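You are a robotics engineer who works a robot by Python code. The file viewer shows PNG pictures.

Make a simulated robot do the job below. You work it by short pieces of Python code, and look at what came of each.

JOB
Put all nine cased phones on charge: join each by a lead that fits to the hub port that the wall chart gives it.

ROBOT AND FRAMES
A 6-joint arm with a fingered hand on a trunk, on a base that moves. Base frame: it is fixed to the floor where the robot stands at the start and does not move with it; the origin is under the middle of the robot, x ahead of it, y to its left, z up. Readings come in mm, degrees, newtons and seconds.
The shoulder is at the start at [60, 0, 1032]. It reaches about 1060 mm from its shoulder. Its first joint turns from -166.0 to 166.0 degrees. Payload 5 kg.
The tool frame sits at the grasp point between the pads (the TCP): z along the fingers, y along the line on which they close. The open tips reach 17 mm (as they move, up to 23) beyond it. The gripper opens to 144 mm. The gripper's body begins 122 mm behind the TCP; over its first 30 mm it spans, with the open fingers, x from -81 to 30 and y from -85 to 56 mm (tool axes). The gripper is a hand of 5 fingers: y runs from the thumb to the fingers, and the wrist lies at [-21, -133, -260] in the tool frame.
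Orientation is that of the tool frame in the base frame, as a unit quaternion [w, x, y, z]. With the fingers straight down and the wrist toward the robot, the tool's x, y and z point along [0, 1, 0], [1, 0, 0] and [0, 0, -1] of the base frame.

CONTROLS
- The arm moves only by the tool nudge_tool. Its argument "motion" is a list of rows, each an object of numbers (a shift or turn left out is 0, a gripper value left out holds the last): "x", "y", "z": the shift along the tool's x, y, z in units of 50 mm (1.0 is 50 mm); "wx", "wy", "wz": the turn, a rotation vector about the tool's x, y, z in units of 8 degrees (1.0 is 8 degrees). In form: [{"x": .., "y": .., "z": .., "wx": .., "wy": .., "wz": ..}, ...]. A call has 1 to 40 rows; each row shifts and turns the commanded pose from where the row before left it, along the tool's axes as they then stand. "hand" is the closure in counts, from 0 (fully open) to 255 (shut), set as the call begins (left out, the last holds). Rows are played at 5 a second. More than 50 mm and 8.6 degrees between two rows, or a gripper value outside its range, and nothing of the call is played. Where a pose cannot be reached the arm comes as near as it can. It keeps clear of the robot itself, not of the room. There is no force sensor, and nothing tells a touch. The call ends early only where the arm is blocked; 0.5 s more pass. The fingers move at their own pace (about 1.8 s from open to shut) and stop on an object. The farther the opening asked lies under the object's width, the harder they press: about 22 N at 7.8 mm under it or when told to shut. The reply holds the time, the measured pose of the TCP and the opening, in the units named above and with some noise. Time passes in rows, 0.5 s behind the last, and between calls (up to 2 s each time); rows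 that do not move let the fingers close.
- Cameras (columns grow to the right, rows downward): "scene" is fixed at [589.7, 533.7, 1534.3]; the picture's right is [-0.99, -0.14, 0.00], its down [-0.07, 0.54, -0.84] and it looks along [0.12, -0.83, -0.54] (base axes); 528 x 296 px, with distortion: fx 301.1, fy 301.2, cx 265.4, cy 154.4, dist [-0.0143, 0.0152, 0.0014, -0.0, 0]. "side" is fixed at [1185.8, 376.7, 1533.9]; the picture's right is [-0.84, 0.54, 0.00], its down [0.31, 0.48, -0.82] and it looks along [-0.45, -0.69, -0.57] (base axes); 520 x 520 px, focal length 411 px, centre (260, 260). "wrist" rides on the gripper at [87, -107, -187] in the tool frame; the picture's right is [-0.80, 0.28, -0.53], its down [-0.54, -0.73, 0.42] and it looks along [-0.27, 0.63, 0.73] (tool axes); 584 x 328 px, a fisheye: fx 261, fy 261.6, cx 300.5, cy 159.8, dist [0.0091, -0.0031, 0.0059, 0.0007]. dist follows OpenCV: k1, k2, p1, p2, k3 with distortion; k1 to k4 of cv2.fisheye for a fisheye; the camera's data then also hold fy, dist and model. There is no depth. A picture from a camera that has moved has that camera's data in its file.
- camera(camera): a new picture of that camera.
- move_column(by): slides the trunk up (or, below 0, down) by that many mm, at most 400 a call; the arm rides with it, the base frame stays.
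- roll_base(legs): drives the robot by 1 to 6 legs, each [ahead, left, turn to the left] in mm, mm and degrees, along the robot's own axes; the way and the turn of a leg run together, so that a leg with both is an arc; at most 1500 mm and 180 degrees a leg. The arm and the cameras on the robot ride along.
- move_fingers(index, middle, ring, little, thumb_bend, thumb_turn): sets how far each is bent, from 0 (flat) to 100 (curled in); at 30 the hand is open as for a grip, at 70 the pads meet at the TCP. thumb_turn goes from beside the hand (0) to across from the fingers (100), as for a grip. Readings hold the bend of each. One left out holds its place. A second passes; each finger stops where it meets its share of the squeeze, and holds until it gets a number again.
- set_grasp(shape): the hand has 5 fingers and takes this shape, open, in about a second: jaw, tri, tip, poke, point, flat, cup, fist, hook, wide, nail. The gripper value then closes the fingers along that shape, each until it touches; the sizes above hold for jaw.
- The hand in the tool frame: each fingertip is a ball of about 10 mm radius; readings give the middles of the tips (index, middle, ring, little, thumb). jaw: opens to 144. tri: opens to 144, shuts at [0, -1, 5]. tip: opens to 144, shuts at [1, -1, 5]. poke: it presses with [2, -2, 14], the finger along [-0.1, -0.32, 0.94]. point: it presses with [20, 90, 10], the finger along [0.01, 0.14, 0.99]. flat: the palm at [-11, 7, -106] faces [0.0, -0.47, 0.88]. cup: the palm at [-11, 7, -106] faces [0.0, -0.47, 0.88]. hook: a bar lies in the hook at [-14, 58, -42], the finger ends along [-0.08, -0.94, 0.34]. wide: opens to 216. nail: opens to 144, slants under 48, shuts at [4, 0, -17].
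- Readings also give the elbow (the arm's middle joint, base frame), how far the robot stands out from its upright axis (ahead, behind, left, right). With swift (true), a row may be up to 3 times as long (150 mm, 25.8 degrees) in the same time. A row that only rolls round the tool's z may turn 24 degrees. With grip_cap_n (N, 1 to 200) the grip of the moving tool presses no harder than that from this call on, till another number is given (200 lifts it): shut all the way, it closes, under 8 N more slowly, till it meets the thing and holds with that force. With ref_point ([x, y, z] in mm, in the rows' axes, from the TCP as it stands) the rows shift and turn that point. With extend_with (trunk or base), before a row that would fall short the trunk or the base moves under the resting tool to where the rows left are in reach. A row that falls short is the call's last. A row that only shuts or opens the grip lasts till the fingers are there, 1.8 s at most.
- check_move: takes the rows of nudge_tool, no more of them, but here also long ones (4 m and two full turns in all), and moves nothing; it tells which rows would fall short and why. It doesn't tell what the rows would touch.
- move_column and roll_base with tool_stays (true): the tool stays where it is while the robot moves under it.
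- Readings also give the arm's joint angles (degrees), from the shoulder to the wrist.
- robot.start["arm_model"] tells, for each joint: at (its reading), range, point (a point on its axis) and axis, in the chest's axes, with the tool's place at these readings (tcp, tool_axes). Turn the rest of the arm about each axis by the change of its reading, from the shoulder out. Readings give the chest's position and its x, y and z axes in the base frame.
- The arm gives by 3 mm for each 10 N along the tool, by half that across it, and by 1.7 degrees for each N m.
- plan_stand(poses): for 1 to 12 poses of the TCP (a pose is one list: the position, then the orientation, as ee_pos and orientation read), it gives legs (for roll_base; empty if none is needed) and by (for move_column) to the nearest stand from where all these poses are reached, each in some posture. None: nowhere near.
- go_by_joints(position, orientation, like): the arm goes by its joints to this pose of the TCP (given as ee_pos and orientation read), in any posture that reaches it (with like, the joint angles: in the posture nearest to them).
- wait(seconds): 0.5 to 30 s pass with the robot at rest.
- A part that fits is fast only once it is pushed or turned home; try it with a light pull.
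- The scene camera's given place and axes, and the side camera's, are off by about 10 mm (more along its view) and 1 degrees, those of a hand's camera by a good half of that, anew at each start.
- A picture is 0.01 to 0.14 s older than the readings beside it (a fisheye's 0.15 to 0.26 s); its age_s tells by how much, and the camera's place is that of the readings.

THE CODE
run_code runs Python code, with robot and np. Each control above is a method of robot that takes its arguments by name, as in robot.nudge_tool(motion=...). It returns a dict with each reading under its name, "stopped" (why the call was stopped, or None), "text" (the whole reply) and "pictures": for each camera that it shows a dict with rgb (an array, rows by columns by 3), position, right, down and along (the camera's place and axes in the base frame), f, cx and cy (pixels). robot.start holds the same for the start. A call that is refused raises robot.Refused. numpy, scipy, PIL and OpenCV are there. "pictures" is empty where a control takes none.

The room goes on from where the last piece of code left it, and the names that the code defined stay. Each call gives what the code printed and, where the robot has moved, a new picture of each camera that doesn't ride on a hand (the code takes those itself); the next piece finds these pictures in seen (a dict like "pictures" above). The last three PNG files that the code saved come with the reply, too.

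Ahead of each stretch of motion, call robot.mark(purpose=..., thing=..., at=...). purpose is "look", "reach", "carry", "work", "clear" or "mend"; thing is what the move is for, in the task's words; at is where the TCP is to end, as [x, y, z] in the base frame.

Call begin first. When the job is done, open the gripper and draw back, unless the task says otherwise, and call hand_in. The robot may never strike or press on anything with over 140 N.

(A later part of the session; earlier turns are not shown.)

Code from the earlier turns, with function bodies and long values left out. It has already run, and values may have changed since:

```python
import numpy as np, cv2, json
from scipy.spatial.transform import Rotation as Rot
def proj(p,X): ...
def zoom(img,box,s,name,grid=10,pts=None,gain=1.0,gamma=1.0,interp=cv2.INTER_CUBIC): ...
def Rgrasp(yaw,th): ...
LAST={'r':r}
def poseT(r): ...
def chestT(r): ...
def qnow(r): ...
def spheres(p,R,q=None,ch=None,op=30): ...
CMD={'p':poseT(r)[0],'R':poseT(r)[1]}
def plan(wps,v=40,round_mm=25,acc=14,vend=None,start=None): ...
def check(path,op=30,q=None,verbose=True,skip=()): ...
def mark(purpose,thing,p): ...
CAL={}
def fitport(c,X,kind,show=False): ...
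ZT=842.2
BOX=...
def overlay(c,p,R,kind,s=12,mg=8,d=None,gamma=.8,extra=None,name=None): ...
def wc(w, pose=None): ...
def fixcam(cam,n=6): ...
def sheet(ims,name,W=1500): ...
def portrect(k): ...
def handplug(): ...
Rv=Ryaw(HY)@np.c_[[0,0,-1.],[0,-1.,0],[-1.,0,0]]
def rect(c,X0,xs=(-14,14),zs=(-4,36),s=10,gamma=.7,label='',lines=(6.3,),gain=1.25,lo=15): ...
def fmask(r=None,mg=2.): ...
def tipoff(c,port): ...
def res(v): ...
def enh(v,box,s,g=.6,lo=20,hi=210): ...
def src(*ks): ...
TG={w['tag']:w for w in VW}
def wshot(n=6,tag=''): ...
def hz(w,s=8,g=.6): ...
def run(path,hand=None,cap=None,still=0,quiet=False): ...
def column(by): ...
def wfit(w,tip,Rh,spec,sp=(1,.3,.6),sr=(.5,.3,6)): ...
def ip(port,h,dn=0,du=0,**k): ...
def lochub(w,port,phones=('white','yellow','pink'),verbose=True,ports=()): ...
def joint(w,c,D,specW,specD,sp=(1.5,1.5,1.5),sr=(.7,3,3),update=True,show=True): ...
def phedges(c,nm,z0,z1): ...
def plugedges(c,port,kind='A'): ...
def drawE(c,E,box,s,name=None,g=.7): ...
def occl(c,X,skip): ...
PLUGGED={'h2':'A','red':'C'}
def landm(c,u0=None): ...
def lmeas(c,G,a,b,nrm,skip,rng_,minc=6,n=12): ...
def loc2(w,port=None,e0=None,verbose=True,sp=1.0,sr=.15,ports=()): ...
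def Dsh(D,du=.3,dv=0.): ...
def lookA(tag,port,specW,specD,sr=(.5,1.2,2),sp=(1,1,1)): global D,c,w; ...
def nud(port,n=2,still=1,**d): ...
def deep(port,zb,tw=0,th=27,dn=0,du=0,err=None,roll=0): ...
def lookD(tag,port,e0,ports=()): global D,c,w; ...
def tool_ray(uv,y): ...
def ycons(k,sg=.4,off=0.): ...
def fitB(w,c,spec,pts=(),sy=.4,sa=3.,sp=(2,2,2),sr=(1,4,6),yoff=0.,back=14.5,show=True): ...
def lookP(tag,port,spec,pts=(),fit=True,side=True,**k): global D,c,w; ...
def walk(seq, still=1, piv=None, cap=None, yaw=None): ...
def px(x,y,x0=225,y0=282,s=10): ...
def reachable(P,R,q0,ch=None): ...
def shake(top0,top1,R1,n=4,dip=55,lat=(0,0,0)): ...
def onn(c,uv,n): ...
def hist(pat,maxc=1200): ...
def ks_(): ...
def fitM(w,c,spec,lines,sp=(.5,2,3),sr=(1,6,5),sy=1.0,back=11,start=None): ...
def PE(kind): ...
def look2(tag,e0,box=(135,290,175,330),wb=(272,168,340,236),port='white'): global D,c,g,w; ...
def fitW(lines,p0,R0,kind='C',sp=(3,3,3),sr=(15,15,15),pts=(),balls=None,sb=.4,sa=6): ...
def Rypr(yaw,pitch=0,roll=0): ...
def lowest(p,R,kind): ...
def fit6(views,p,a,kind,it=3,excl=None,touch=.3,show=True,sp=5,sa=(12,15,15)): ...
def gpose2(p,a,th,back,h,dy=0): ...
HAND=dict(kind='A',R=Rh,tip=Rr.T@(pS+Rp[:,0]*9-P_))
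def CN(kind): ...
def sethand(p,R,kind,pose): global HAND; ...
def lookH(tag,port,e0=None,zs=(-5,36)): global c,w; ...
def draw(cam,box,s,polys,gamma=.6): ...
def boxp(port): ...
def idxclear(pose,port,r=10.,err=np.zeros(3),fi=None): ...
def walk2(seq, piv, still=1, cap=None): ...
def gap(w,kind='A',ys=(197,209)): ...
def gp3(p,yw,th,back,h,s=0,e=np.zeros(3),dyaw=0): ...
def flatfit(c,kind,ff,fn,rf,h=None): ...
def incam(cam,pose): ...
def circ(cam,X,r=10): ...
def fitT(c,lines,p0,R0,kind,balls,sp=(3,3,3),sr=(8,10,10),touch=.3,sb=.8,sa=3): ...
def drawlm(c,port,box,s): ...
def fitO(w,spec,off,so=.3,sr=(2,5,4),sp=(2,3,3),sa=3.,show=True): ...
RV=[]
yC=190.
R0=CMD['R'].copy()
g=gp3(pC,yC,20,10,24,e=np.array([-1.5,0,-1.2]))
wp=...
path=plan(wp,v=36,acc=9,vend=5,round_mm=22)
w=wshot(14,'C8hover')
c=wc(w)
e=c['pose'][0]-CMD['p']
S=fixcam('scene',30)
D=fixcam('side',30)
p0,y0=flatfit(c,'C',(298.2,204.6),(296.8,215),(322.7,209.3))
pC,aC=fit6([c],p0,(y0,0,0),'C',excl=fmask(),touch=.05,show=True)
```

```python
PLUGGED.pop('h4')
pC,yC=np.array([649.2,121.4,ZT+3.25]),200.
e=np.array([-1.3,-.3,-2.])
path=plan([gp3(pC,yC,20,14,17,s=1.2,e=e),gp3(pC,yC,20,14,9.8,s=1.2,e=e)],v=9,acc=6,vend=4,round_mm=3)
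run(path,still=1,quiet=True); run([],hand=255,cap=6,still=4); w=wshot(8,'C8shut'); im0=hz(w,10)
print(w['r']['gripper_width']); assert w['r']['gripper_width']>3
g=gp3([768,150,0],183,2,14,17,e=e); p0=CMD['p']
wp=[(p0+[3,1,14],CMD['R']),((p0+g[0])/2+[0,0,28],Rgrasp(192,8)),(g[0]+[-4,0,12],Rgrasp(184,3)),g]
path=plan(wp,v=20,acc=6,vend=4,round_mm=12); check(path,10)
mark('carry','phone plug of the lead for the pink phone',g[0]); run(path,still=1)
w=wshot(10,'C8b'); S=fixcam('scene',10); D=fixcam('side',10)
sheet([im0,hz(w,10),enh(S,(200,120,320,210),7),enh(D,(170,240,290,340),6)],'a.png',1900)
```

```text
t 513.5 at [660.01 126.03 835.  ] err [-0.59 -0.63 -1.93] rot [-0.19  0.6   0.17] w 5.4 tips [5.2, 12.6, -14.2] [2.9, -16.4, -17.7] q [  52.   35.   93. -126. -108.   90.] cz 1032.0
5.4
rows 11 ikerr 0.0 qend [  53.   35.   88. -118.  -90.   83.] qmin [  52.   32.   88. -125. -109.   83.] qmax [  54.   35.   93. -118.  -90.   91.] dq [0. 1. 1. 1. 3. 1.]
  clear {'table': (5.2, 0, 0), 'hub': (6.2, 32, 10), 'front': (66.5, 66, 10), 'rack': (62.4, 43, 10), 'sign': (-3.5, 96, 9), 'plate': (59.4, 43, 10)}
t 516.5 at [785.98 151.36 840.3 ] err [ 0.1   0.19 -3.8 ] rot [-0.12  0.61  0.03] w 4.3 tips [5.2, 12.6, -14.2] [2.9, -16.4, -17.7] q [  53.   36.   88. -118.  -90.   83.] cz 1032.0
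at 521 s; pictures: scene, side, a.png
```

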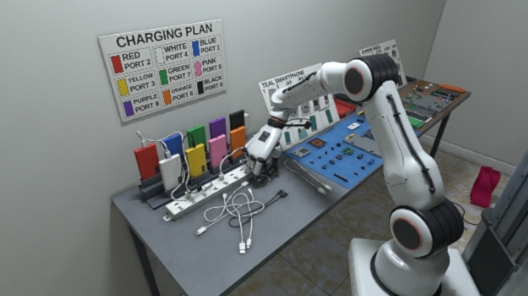

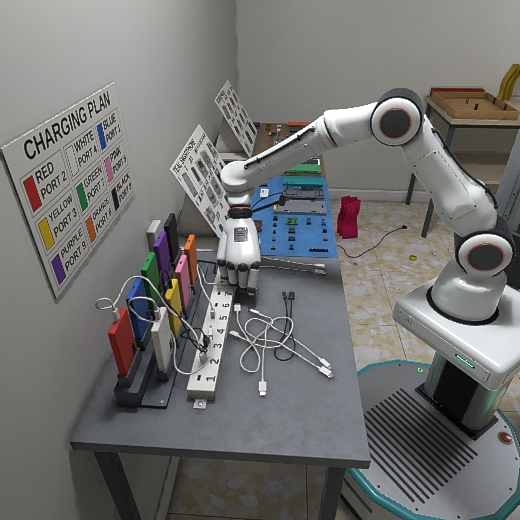

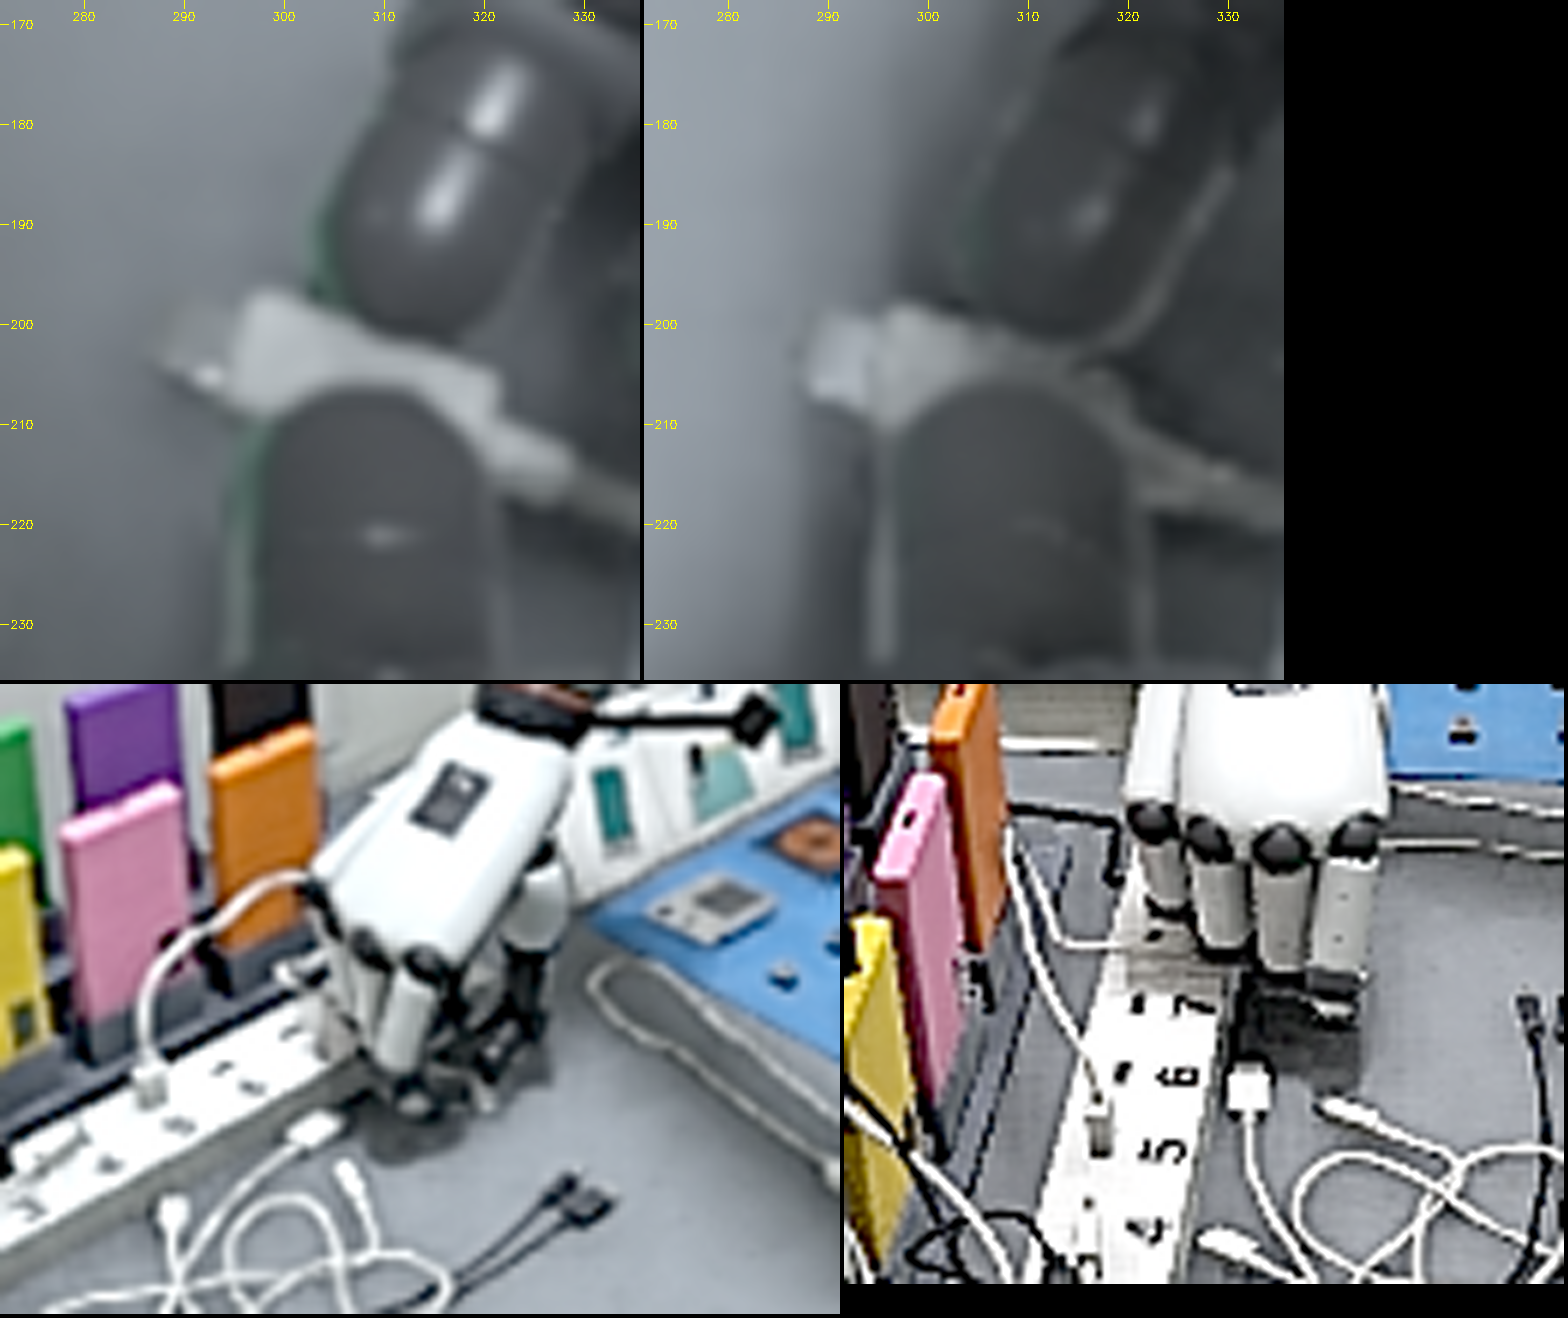

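```python
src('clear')
S0=robot.start['pictures']['scene']['rgb'].astype(float); D0=robot.start['pictures']['side']['rgb'].astype(float)
sheet([zoom(D0,(160,110,290,270),5,None),zoom(D['avg'],(160,110,290,270),5,None),zoom(S0,(245,55,345,160),5,None),zoom(S['avg'],(245,55,345,160),5,None)],'a.png',1400)
sp=spheres(CMD['p'],CMD['R'],qnow(LAST['r']),chestT(LAST['r']),10); print(type(sp),[np.round(x[96],0) for x in sp] if isinstance(sp,tuple) else sp[96])
```

```text
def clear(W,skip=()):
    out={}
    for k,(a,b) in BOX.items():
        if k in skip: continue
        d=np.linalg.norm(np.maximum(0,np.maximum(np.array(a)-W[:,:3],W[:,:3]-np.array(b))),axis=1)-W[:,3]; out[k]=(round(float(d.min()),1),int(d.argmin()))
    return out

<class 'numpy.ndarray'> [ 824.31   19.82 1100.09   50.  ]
at 521 s; pictures: a.png
```

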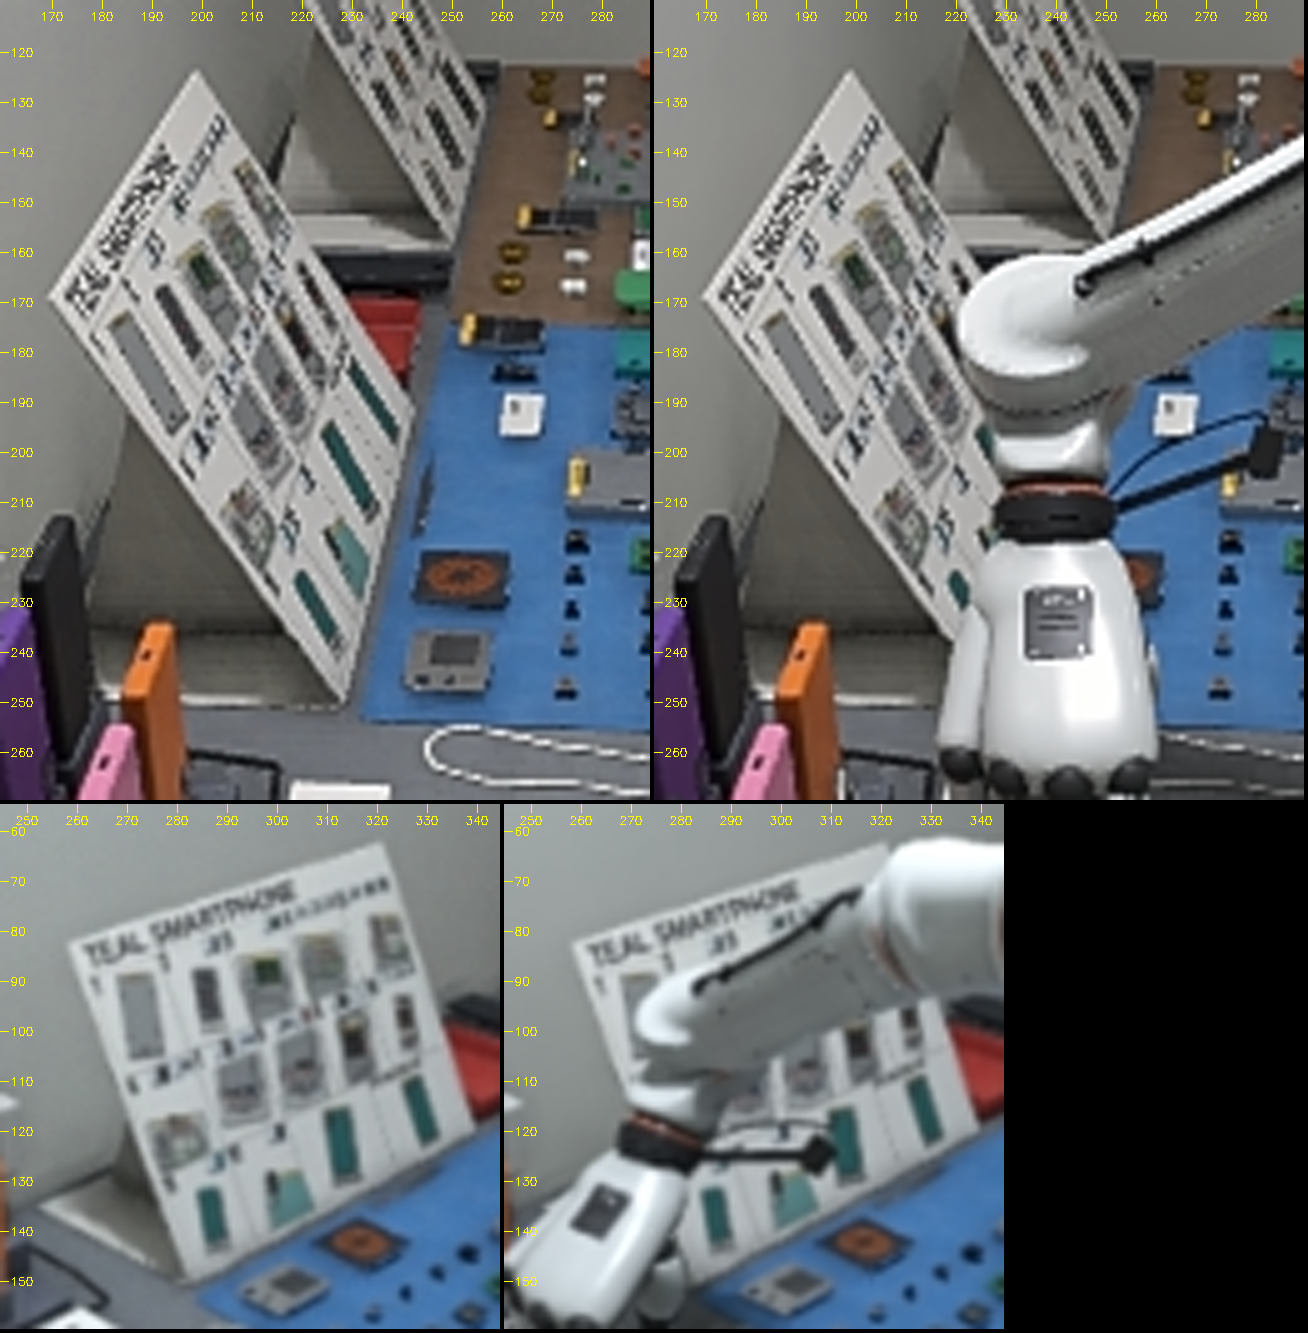

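```python
run([],hand=220,still=2,quiet=True)
w=wshot(16,'C8c'); c=wc(w); e=c['pose'][0]-CMD['p']; print(e,w['r']['gripper_width'])
S=fixcam('scene',16)
sheet([zoom(w['avg'],(275,178,340,228),16,None,grid=5,gamma=.6),enh(S,(240,160,285,195),16)],'a.png',1900)
```

```text
[-1.45  0.52 -5.09] 19.6
at 525 s; pictures: scene, side, a.png
```

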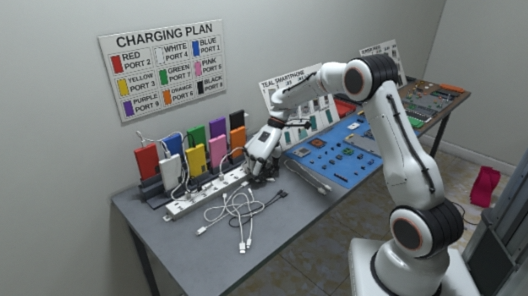

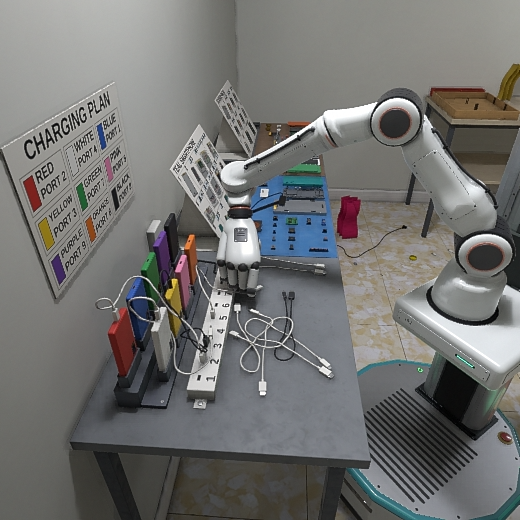

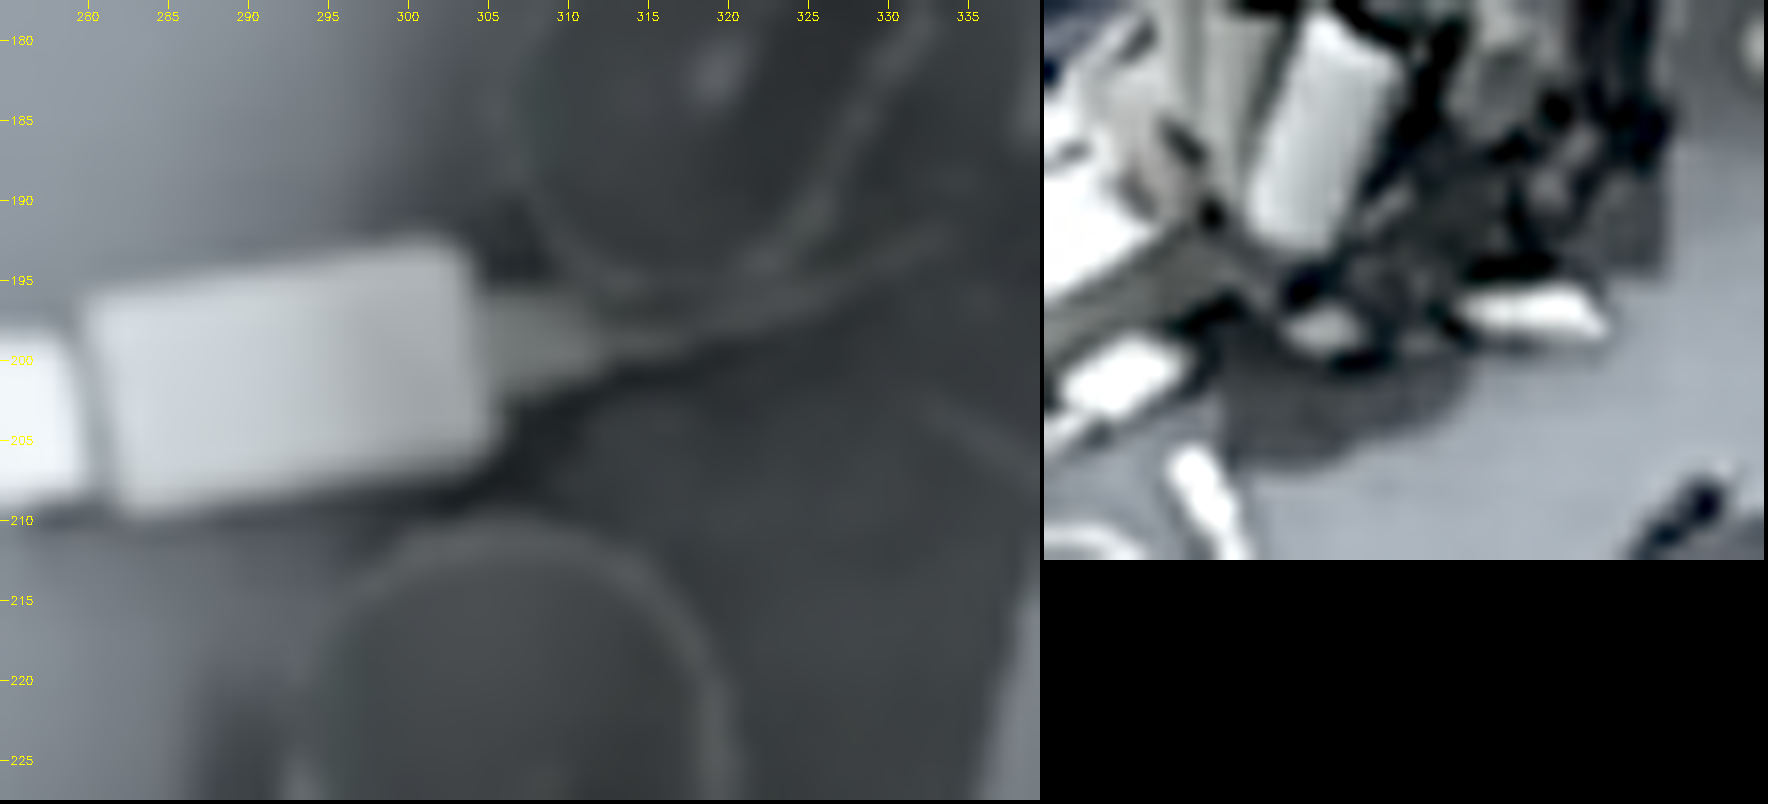

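```python
p0,y0=flatfit(c,'C',(279.5,196.3),(281.5,209),(303,192.3)); print(y0)
ims=[]; sol=[]
for pr in((5,0),(12,-25)):
    pC,aC=fit6([c],p0,(y0-5,*pr),'C',excl=fmask(),touch=.05,show=False); sol.append((pC,aC))
    ims+=[overlay(c,pC,Rypr(*aC),'C',s=10,mg=8,gamma=.7),overlay(S,pC,Rypr(*aC),'C',s=16,mg=6)]
sheet(ims,'a.png',1900)
```

```text
flat [758.5 139.6 845.4] W 11.3 L 24.9
-139.8534916462749
fit6 [757.9 139.2 846.3] h 4.1 ypr [-139.4    3.1   -9.4] rms 14.6 low -0.0
fit6 [757.9 139.2 846.3] h 4.1 ypr [-139.4    3.1   -9.4] rms 14.6 low -0.0
at 525 s; pictures: a.png
```

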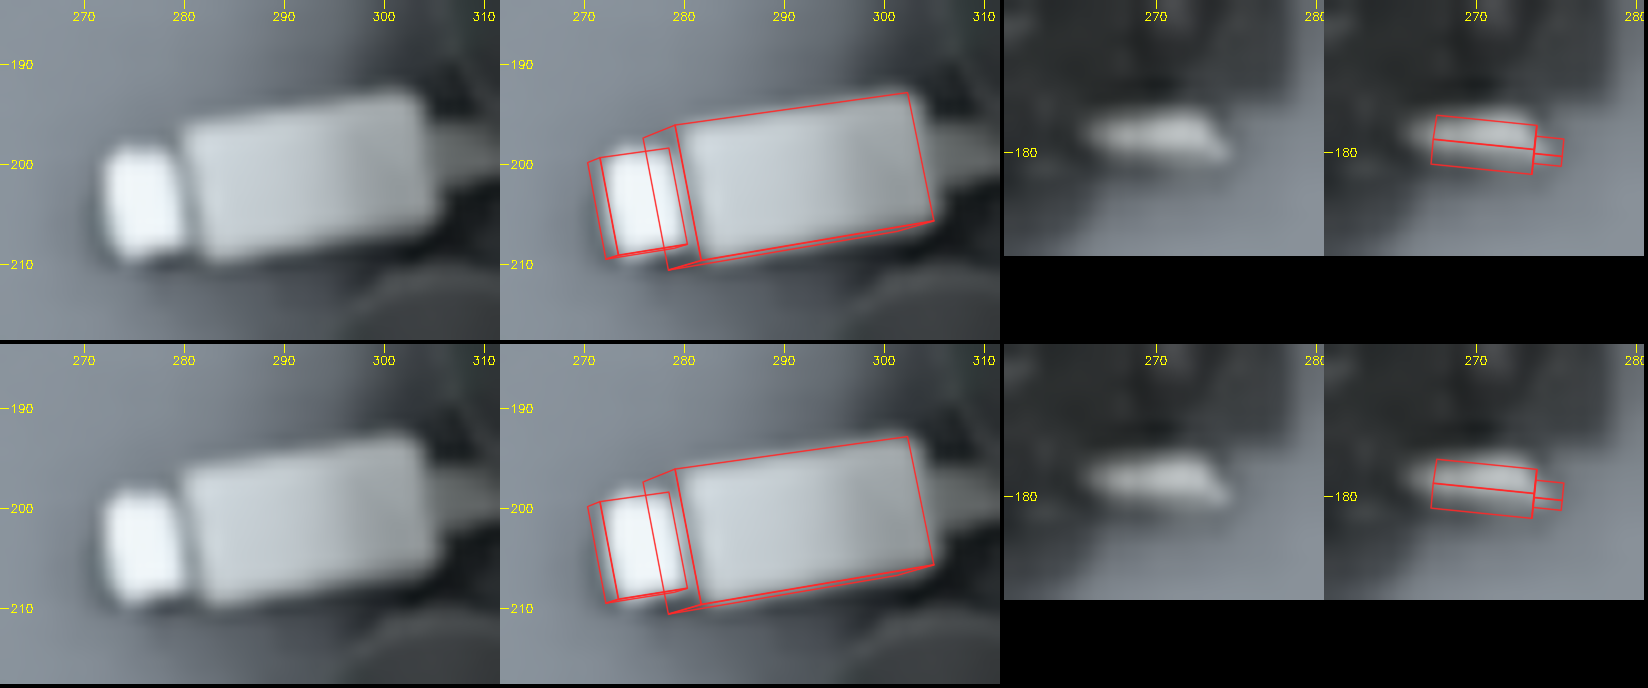

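```python
e=np.array([-1.4,.3,-4.])
g=gp3(pC,218,14,14,17,s=1.2,e=e); path=plan([(CMD['p']+[-4,-2,5],CMD['R']),g],v=30,acc=10,vend=6,round_mm=6); check(path,22)
mark('reach','phone plug of the lead for the pink phone',gp3(pC,218,14,14,9.5)[0]); run(path,still=2)
w=wshot(16,'C8d'); c=wc(w); e=c['pose'][0]-CMD['p']; print(e); S=fixcam('scene',16)
pC,aC=fit6([c],pC,aC,'C',excl=fmask(),touch=.05,show=False)
sheet([overlay(c,pC,Rypr(*aC),'C',s=10,mg=18,gamma=.7),overlay(S,pC,Rypr(*aC),'C',s=12,mg=20)],'a.png',1900)
```

```text
rows 10 ikerr 0.0 qend [  45.   48.   68. -120. -124.   90.] qmin [  45.   35.   68. -120. -124.   83.] qmax [  53.   48.   88. -118.  -91.   90.] dq [1. 2. 3. 1. 5. 1.]
  clear {'table': (8.6, 0, 9), 'hub': (7.8, 32, 3), 'front': (23.7, 73, 9), 'back': (47.0, 96, 9), 'rack': (67.9, 43, 0), 'sign': (-6.4, 96, 1), 'plate': (65.7, 43, 0)}
t 527.8 at [767.85 147.58 841.2 ] err [-0.93 -0.31 -4.73] rot [0.31 0.55 0.32] w 19.7 tips [3.7, 20.0, -15.5] [2.9, -21.4, -18.3] q [  45.   49.   68. -120. -124.   90.] cz 1032.0
[-1.46 -0.83 -4.19]
fit6 [752.8 140.5 845.5] h 3.3 ypr [-136.1   -0.1   -0.4] rms 5.0 low -0.0
at 528 s; pictures: scene, side, a.png
```

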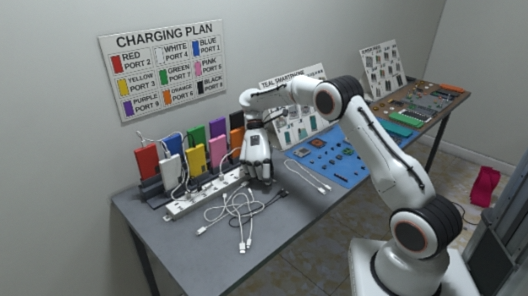

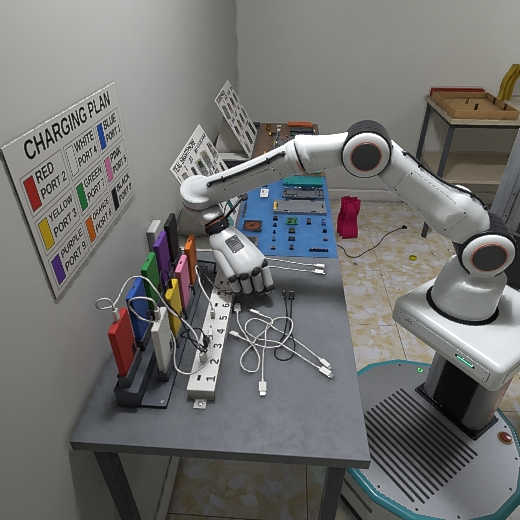

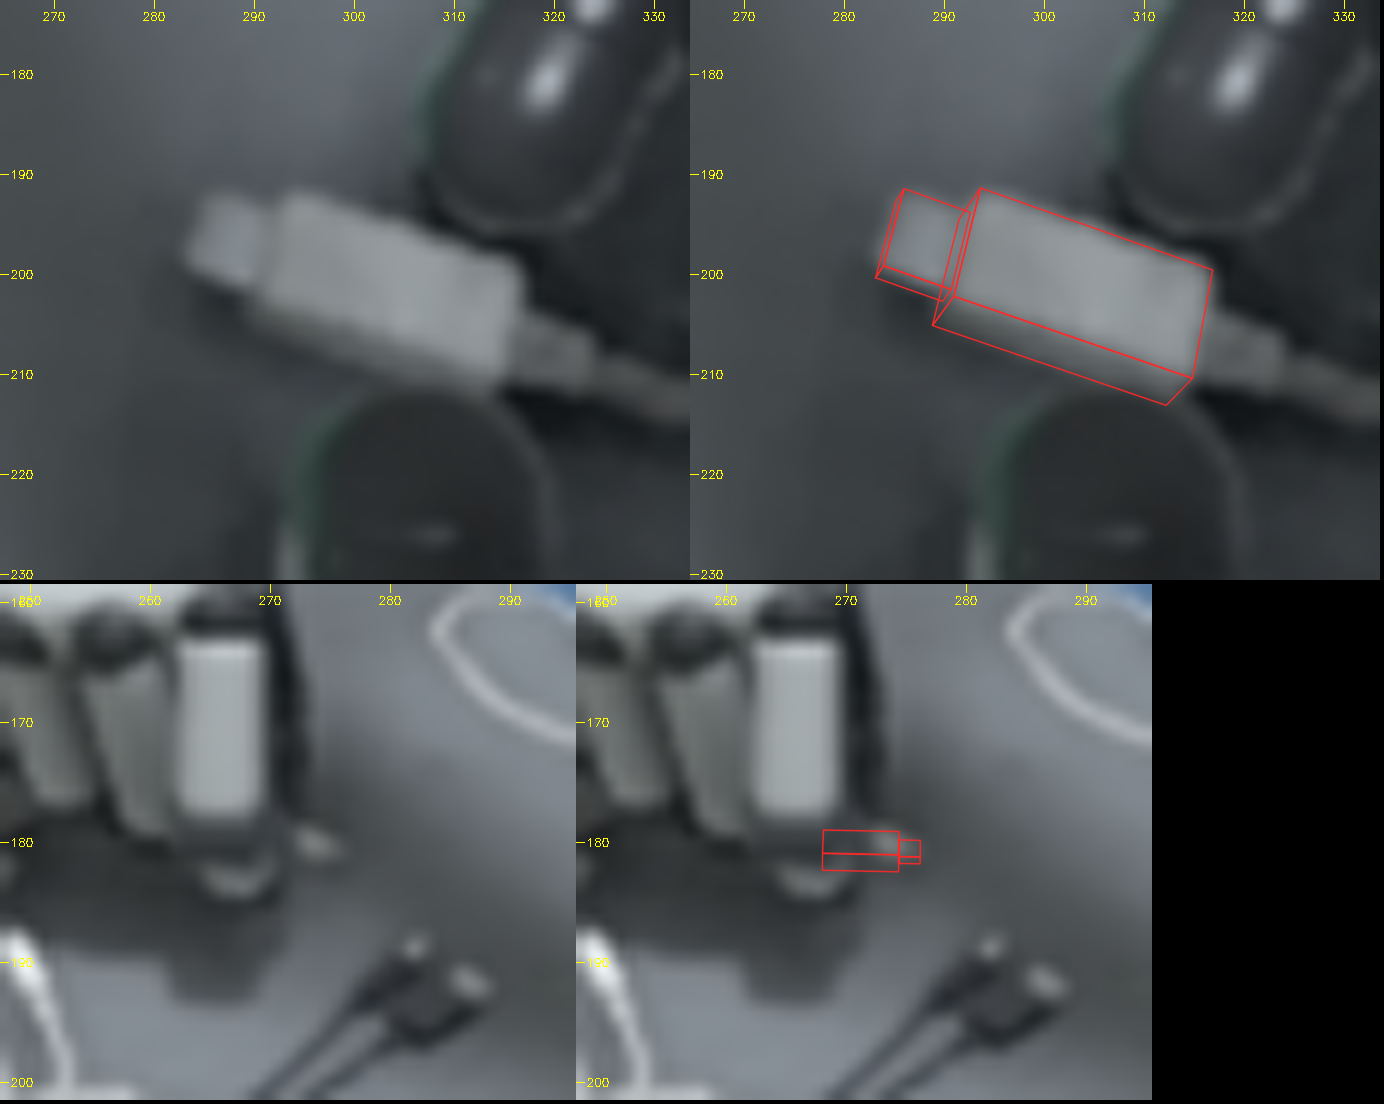

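```python
BOX['sign']=(np.array(BOX['sign'][0],float)+[45,0,0],BOX['sign'][1]); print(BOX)
g=gp3(pC,aC[0]-2,14,14,9.5,s=1.2,e=np.array([e[0],e[1],-3.])); path=plan([(g[0]+[0,0,3],g[1]),g],v=9,acc=6,vend=4,round_mm=2); _,wo,_=check(path,20)
assert wo['front'][0]>8
run(path,still=1,quiet=True); run([],hand=255,cap=6,still=4)
w=wshot(16,'C8shut2'); c=wc(w); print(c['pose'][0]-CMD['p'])
pC2,aC2=fit6([c],pC,aC,'C',excl=fmask(),touch=.05,show=True,sa=(10,3,3)); sethand(pC2,Rypr(*aC2),'C',c['pose'])
hist("'w0'|'w1'|'w2'",maxc=700)
```

```text
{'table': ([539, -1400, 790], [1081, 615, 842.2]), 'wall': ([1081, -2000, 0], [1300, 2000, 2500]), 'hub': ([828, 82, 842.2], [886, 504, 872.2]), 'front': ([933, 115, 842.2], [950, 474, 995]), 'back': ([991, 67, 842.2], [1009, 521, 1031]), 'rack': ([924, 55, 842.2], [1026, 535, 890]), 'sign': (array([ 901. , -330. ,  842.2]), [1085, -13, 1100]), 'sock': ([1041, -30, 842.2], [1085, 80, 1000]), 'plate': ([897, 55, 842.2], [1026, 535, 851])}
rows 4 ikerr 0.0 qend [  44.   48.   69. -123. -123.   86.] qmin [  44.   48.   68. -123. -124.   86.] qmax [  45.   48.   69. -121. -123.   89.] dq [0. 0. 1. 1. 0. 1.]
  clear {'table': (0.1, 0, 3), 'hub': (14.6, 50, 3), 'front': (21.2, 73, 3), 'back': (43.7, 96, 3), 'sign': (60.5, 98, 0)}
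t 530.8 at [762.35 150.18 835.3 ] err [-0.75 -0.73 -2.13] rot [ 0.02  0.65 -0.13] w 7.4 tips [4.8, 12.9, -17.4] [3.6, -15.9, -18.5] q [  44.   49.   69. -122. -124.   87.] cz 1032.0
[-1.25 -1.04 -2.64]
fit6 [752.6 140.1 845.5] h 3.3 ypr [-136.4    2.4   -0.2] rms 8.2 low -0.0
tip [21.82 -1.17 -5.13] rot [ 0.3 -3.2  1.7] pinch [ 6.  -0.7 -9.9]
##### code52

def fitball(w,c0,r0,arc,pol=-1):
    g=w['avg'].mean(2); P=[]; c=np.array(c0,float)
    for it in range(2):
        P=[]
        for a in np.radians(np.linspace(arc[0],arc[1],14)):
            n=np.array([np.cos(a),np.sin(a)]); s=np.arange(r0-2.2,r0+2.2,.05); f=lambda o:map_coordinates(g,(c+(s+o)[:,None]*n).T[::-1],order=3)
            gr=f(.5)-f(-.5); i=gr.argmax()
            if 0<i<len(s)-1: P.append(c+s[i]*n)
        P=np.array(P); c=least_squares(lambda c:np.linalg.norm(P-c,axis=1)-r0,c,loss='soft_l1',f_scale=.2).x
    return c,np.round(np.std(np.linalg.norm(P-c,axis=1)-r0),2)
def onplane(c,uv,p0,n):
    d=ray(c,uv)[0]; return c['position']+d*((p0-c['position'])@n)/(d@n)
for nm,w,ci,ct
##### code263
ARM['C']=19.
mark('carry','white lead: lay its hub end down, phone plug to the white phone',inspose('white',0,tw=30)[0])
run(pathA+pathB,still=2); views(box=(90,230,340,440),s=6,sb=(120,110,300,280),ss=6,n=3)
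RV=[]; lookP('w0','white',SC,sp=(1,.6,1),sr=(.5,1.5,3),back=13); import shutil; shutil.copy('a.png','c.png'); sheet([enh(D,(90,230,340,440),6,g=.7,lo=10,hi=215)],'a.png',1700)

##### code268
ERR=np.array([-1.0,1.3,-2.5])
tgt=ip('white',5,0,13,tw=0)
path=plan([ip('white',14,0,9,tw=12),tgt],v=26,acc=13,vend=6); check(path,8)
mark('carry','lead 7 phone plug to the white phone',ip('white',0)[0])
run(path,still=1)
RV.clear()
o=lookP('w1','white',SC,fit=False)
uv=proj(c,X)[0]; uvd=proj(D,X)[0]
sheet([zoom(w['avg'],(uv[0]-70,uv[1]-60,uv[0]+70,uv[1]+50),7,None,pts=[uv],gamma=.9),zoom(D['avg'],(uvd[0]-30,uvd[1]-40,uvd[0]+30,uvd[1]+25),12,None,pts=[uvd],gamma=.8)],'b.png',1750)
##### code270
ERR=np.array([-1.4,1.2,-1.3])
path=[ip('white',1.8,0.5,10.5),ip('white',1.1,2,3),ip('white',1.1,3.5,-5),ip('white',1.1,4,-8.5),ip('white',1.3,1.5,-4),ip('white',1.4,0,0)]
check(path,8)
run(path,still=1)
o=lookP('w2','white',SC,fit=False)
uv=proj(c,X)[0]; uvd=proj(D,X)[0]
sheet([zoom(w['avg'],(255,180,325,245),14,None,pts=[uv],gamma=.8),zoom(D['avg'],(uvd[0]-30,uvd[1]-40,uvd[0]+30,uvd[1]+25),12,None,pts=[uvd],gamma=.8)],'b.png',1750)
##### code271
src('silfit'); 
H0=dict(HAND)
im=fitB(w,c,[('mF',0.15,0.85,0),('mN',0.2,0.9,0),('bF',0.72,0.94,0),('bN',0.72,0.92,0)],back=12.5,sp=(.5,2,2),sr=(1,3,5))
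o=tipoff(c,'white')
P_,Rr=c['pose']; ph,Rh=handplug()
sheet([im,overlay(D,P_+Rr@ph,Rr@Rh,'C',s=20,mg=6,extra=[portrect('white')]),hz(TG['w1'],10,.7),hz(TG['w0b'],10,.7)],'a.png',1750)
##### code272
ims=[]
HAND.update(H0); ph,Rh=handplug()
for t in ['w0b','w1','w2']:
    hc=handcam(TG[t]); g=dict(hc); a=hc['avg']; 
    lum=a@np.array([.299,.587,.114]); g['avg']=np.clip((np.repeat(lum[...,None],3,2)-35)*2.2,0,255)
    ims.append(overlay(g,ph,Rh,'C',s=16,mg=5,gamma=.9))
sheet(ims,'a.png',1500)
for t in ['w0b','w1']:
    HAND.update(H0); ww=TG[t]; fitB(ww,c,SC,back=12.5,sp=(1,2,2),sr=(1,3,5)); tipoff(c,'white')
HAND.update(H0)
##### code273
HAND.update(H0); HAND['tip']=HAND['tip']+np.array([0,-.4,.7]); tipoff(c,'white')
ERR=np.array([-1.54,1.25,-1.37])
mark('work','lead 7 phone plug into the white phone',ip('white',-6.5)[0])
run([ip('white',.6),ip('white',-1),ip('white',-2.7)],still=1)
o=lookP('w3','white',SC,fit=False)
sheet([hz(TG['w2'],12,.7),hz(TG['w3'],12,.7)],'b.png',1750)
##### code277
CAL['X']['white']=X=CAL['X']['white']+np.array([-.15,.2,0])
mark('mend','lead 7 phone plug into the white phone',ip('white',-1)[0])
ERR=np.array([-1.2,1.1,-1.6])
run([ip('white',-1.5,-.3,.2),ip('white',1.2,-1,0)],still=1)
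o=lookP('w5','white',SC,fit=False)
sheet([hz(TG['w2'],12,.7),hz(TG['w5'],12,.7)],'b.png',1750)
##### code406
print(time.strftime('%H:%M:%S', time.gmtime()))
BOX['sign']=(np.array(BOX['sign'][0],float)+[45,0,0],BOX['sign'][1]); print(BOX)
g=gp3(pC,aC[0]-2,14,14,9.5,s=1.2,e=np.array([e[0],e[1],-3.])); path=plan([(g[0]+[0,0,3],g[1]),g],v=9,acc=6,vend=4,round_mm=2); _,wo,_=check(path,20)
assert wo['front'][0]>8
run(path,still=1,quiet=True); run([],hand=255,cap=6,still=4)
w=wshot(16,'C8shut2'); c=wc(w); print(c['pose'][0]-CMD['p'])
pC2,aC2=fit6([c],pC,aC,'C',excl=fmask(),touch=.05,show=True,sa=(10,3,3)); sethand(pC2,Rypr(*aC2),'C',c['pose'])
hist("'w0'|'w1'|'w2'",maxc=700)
at 531 s; pictures: scene, side, a.png
```

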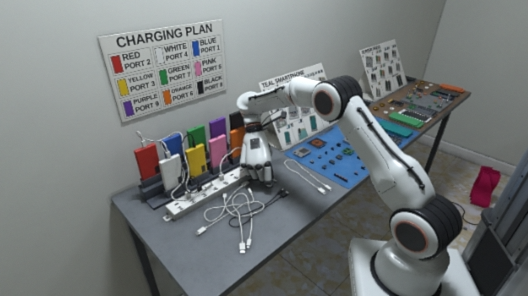

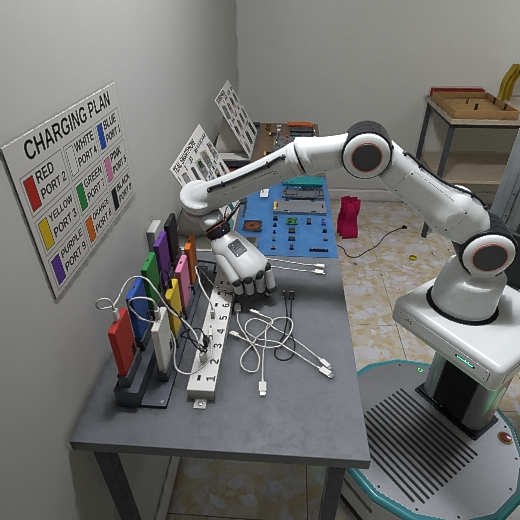

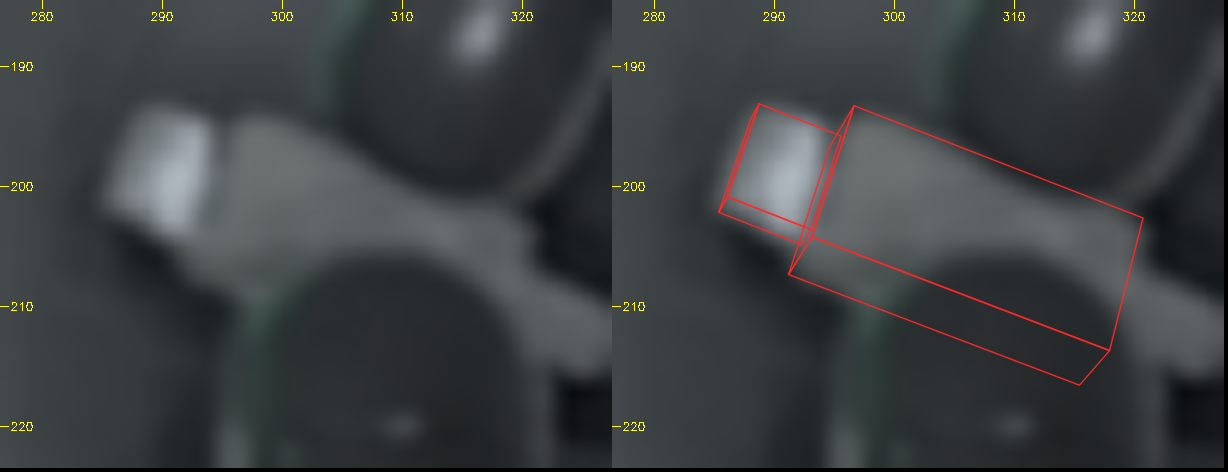

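```python
ERR=np.array([-1.4,1.0,-1.8]); HAND['R']=Rot.from_rotvec(np.radians([0,1.5,0])).as_matrix()@HAND['R']
g=ip('pink',5); p0=CMD['p'].copy()
wp=[(p0+[0,0,30],CMD['R']),(np.array([770,180,975.]),Rgrasp(200,-18)),(np.array([835,225,1050.]),Rgrasp(190,-52)),ip('pink',30,dn=-14,tw=2),g]
path=plan(wp,v=30,acc=7,vend=4,round_mm=25); _,wo,_=check(path,8)
assert min(wo[k][0] for k in('front','back','hub','wall'))>5
mark('carry','phone plug to the pink phone',ip('pink',0)[0]); run(path,cap=7,still=2)
def lookC(tag,port,e0=None,sb=10):
    global w,c,D
    w=wshot(16,tag); c=loc2(w,port,e0=ERR if e0 is None else np.array(e0,float),verbose=False); ft=np.array(LAST['r']['fingertips']); P_,Rr=c['pose']; D=fixcam('side',20)
    print(tag,'err',c['err'].round(2),'sd',c['sd'].round(2),'read',(poseT(LAST['r'])[0]-CMD['p']).round(1),'w',LAST['r']['gripper_width'],ft[0],ft[4],'balls',(ft[[0,4]]@Rr.T+P_-CAL['X'][port]).round(1).tolist()); o=tipoff(c,port)
    k=HAND['kind']; ph,Rh=handplug(); RV.append(rect(c,CAL['X'][port],zs=(-5,40),s=11,gain=1.5,label=tag,lines={'C':(4.2,),'A':(6.3,),'B':(2.4,)}[k]))
    sheet([overlay(c,P_+Rr@ph,Rr@Rh,k,s=12,mg=7,extra=[portrect(port)],gamma=.7)]+RV[-2:]+[overlay(D,P_+Rr@ph,Rr@Rh,k,s=22,mg=7,extra=[portrect(port)],gamma=.7)],'a.png',1800); return o
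RV=[]; lookC('p0','pink')
```

```text
rows 25 ikerr 0.0 qend [ 46.  17. 116. -50. -61. -20.] qmin [  44.    4.   69. -122. -125.  -20.] qmax [ 55.  48. 117. -50. -61.  88.] dq [1. 4. 4. 8. 4. 9.]
  clear {'table': (6.8, 0, 0), 'hub': (19.7, 50, 0), 'front': (9.2, 14, 24), 'back': (43.1, 0, 24), 'sign': (62.5, 98, 3)}
t 536.5 at [ 951.69  247.91 1016.2 ] err [-1.07  0.7  -4.54] rot [-0.23  0.51  0.32] w 3.7 tips [5.3, 10.9, -15.5] [3.3, -15.6, -18.4] q [ 46.  17. 116. -51. -61. -20.] cz 1032.0
p0 err [-0.27  1.44 -2.52] sd [0.29 0.14 0.21] read [-1.1  0.7 -4.5] w 3.7 [  5.3  10.9 -15.5] [  3.3 -15.6 -18.4] balls [[-4.6, 11.9, 23.4], [-6.7, -14.7, 25.4]]
tip-socket [1.   0.34 4.36] lat -0.21 along 1.03 plug rot [-0.1  0.4  0.3]
at 537 s; pictures: scene, side, a.png
```

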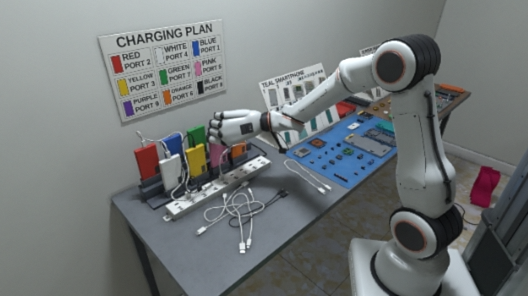

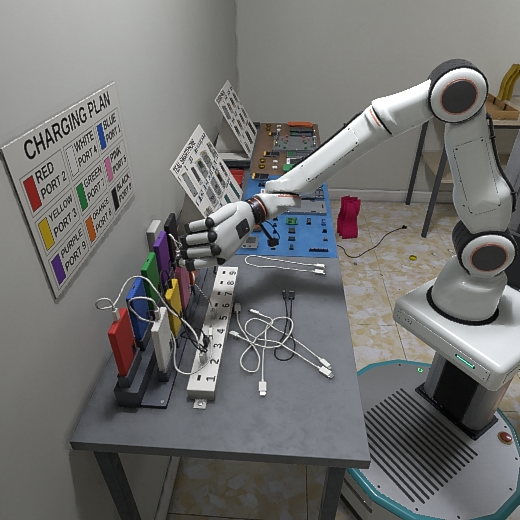

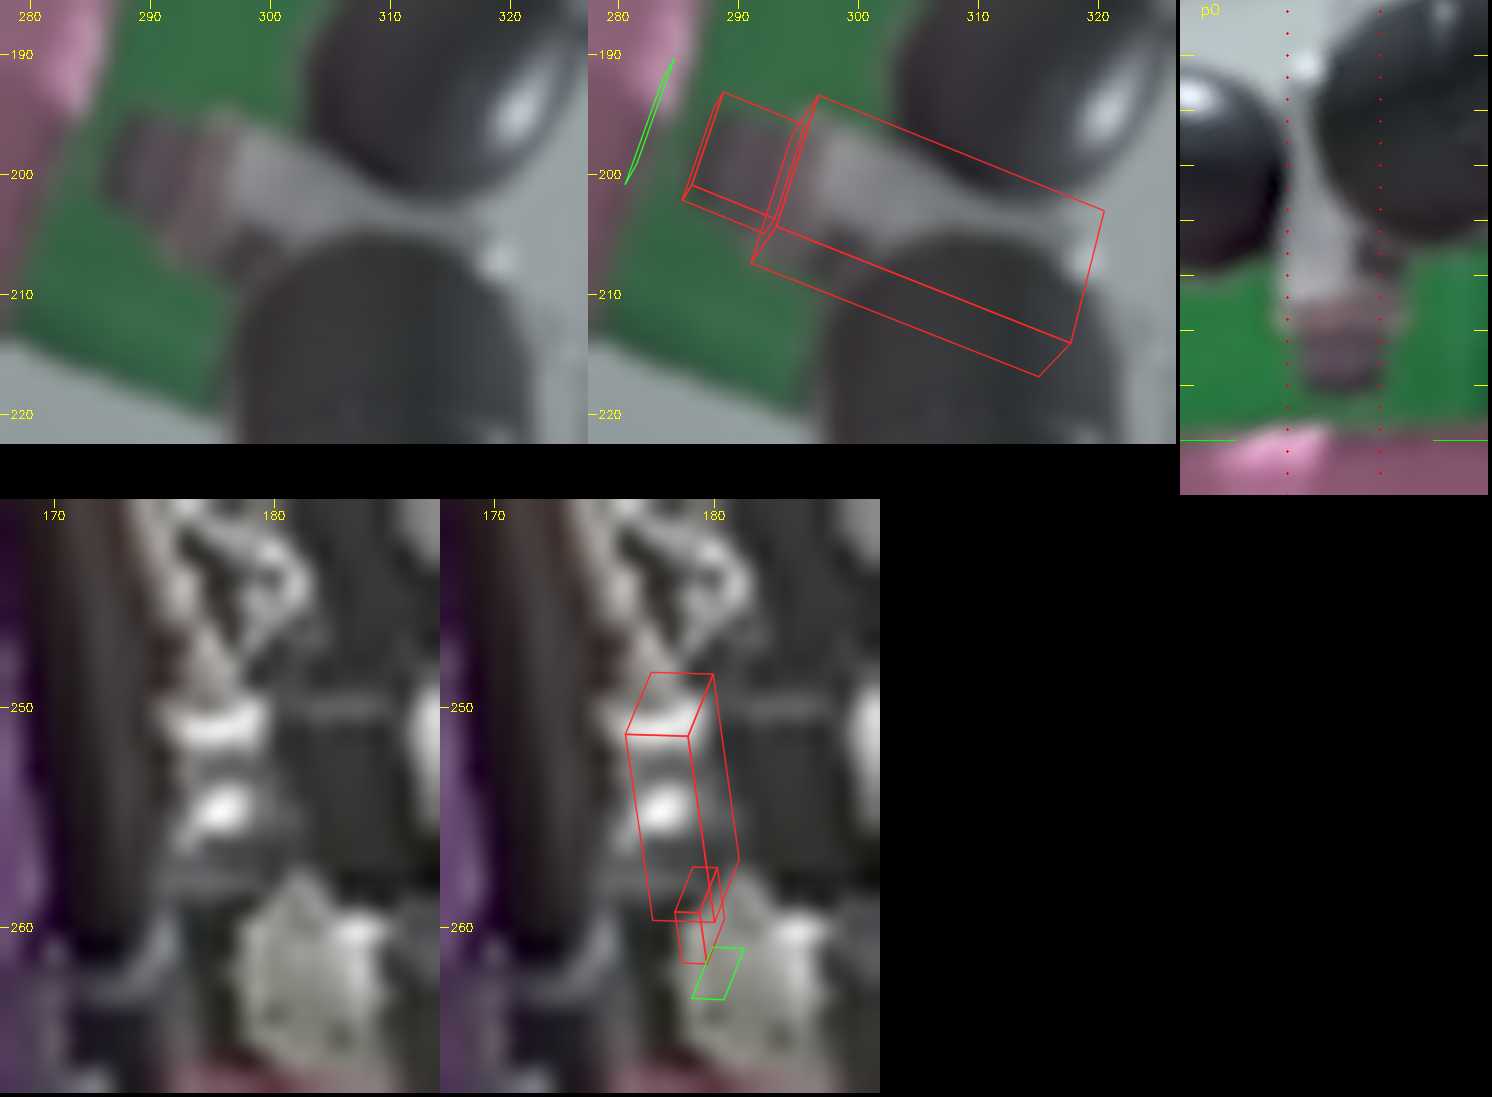

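```python
ERR=np.array([-.5,1.3,-2.4])
g=ip('pink',3.5,tw=26); path=plan([g],v=40,acc=14,vend=10); check(path,6)
mark('look','phone plug above the pink phone: turn it into the side camera\'s view',g[0]); run(path,still=1,quiet=True)
lookC('p1','pink')
f=fitport(D0c:=dict(D,avg=robot.start['pictures']['side']['rgb'].astype(float)),CAL['X']['pink'],'rect'); print(f['X']-CAL['X']['pink'],f['uv']-proj(D,CAL['X']['pink']))
zoom(D['avg'],(166,240,192,272),30,'b.png',grid=2,gamma=.7)
```

```text
rows 6 ikerr 0.0 qend [ 54.  31.  96. -67. -91.   3.] qmin [ 48.  18.  96. -67. -91. -17.] qmax [ 54.  31. 115. -53. -64.   3.] dq [2. 4. 6. 5. 8. 6.]
  clear {'front': (7.0, 14, 5), 'back': (32.6, 14, 5), 'sign': (67.0, 96, 5)}
p1 err [-0.15  2.65 -3.59] sd [0.23 0.22 0.13] read [ 0.1  1.7 -4.4] w 3.4 [  4.9  11.5 -15.4] [  3.3 -15.6 -18.4] balls [[-9.8, 9.8, 21.8], [-0.1, -15.7, 23.4]]
tip-socket [0.22 1.28 2.39] lat 0.53 along 1.19 plug rot [-0.   0.4 26.2]
[-0.36  0.02  0.  ] [[0.15 0.01]]
at 539 s; pictures: scene, side, a.png, b.png
```

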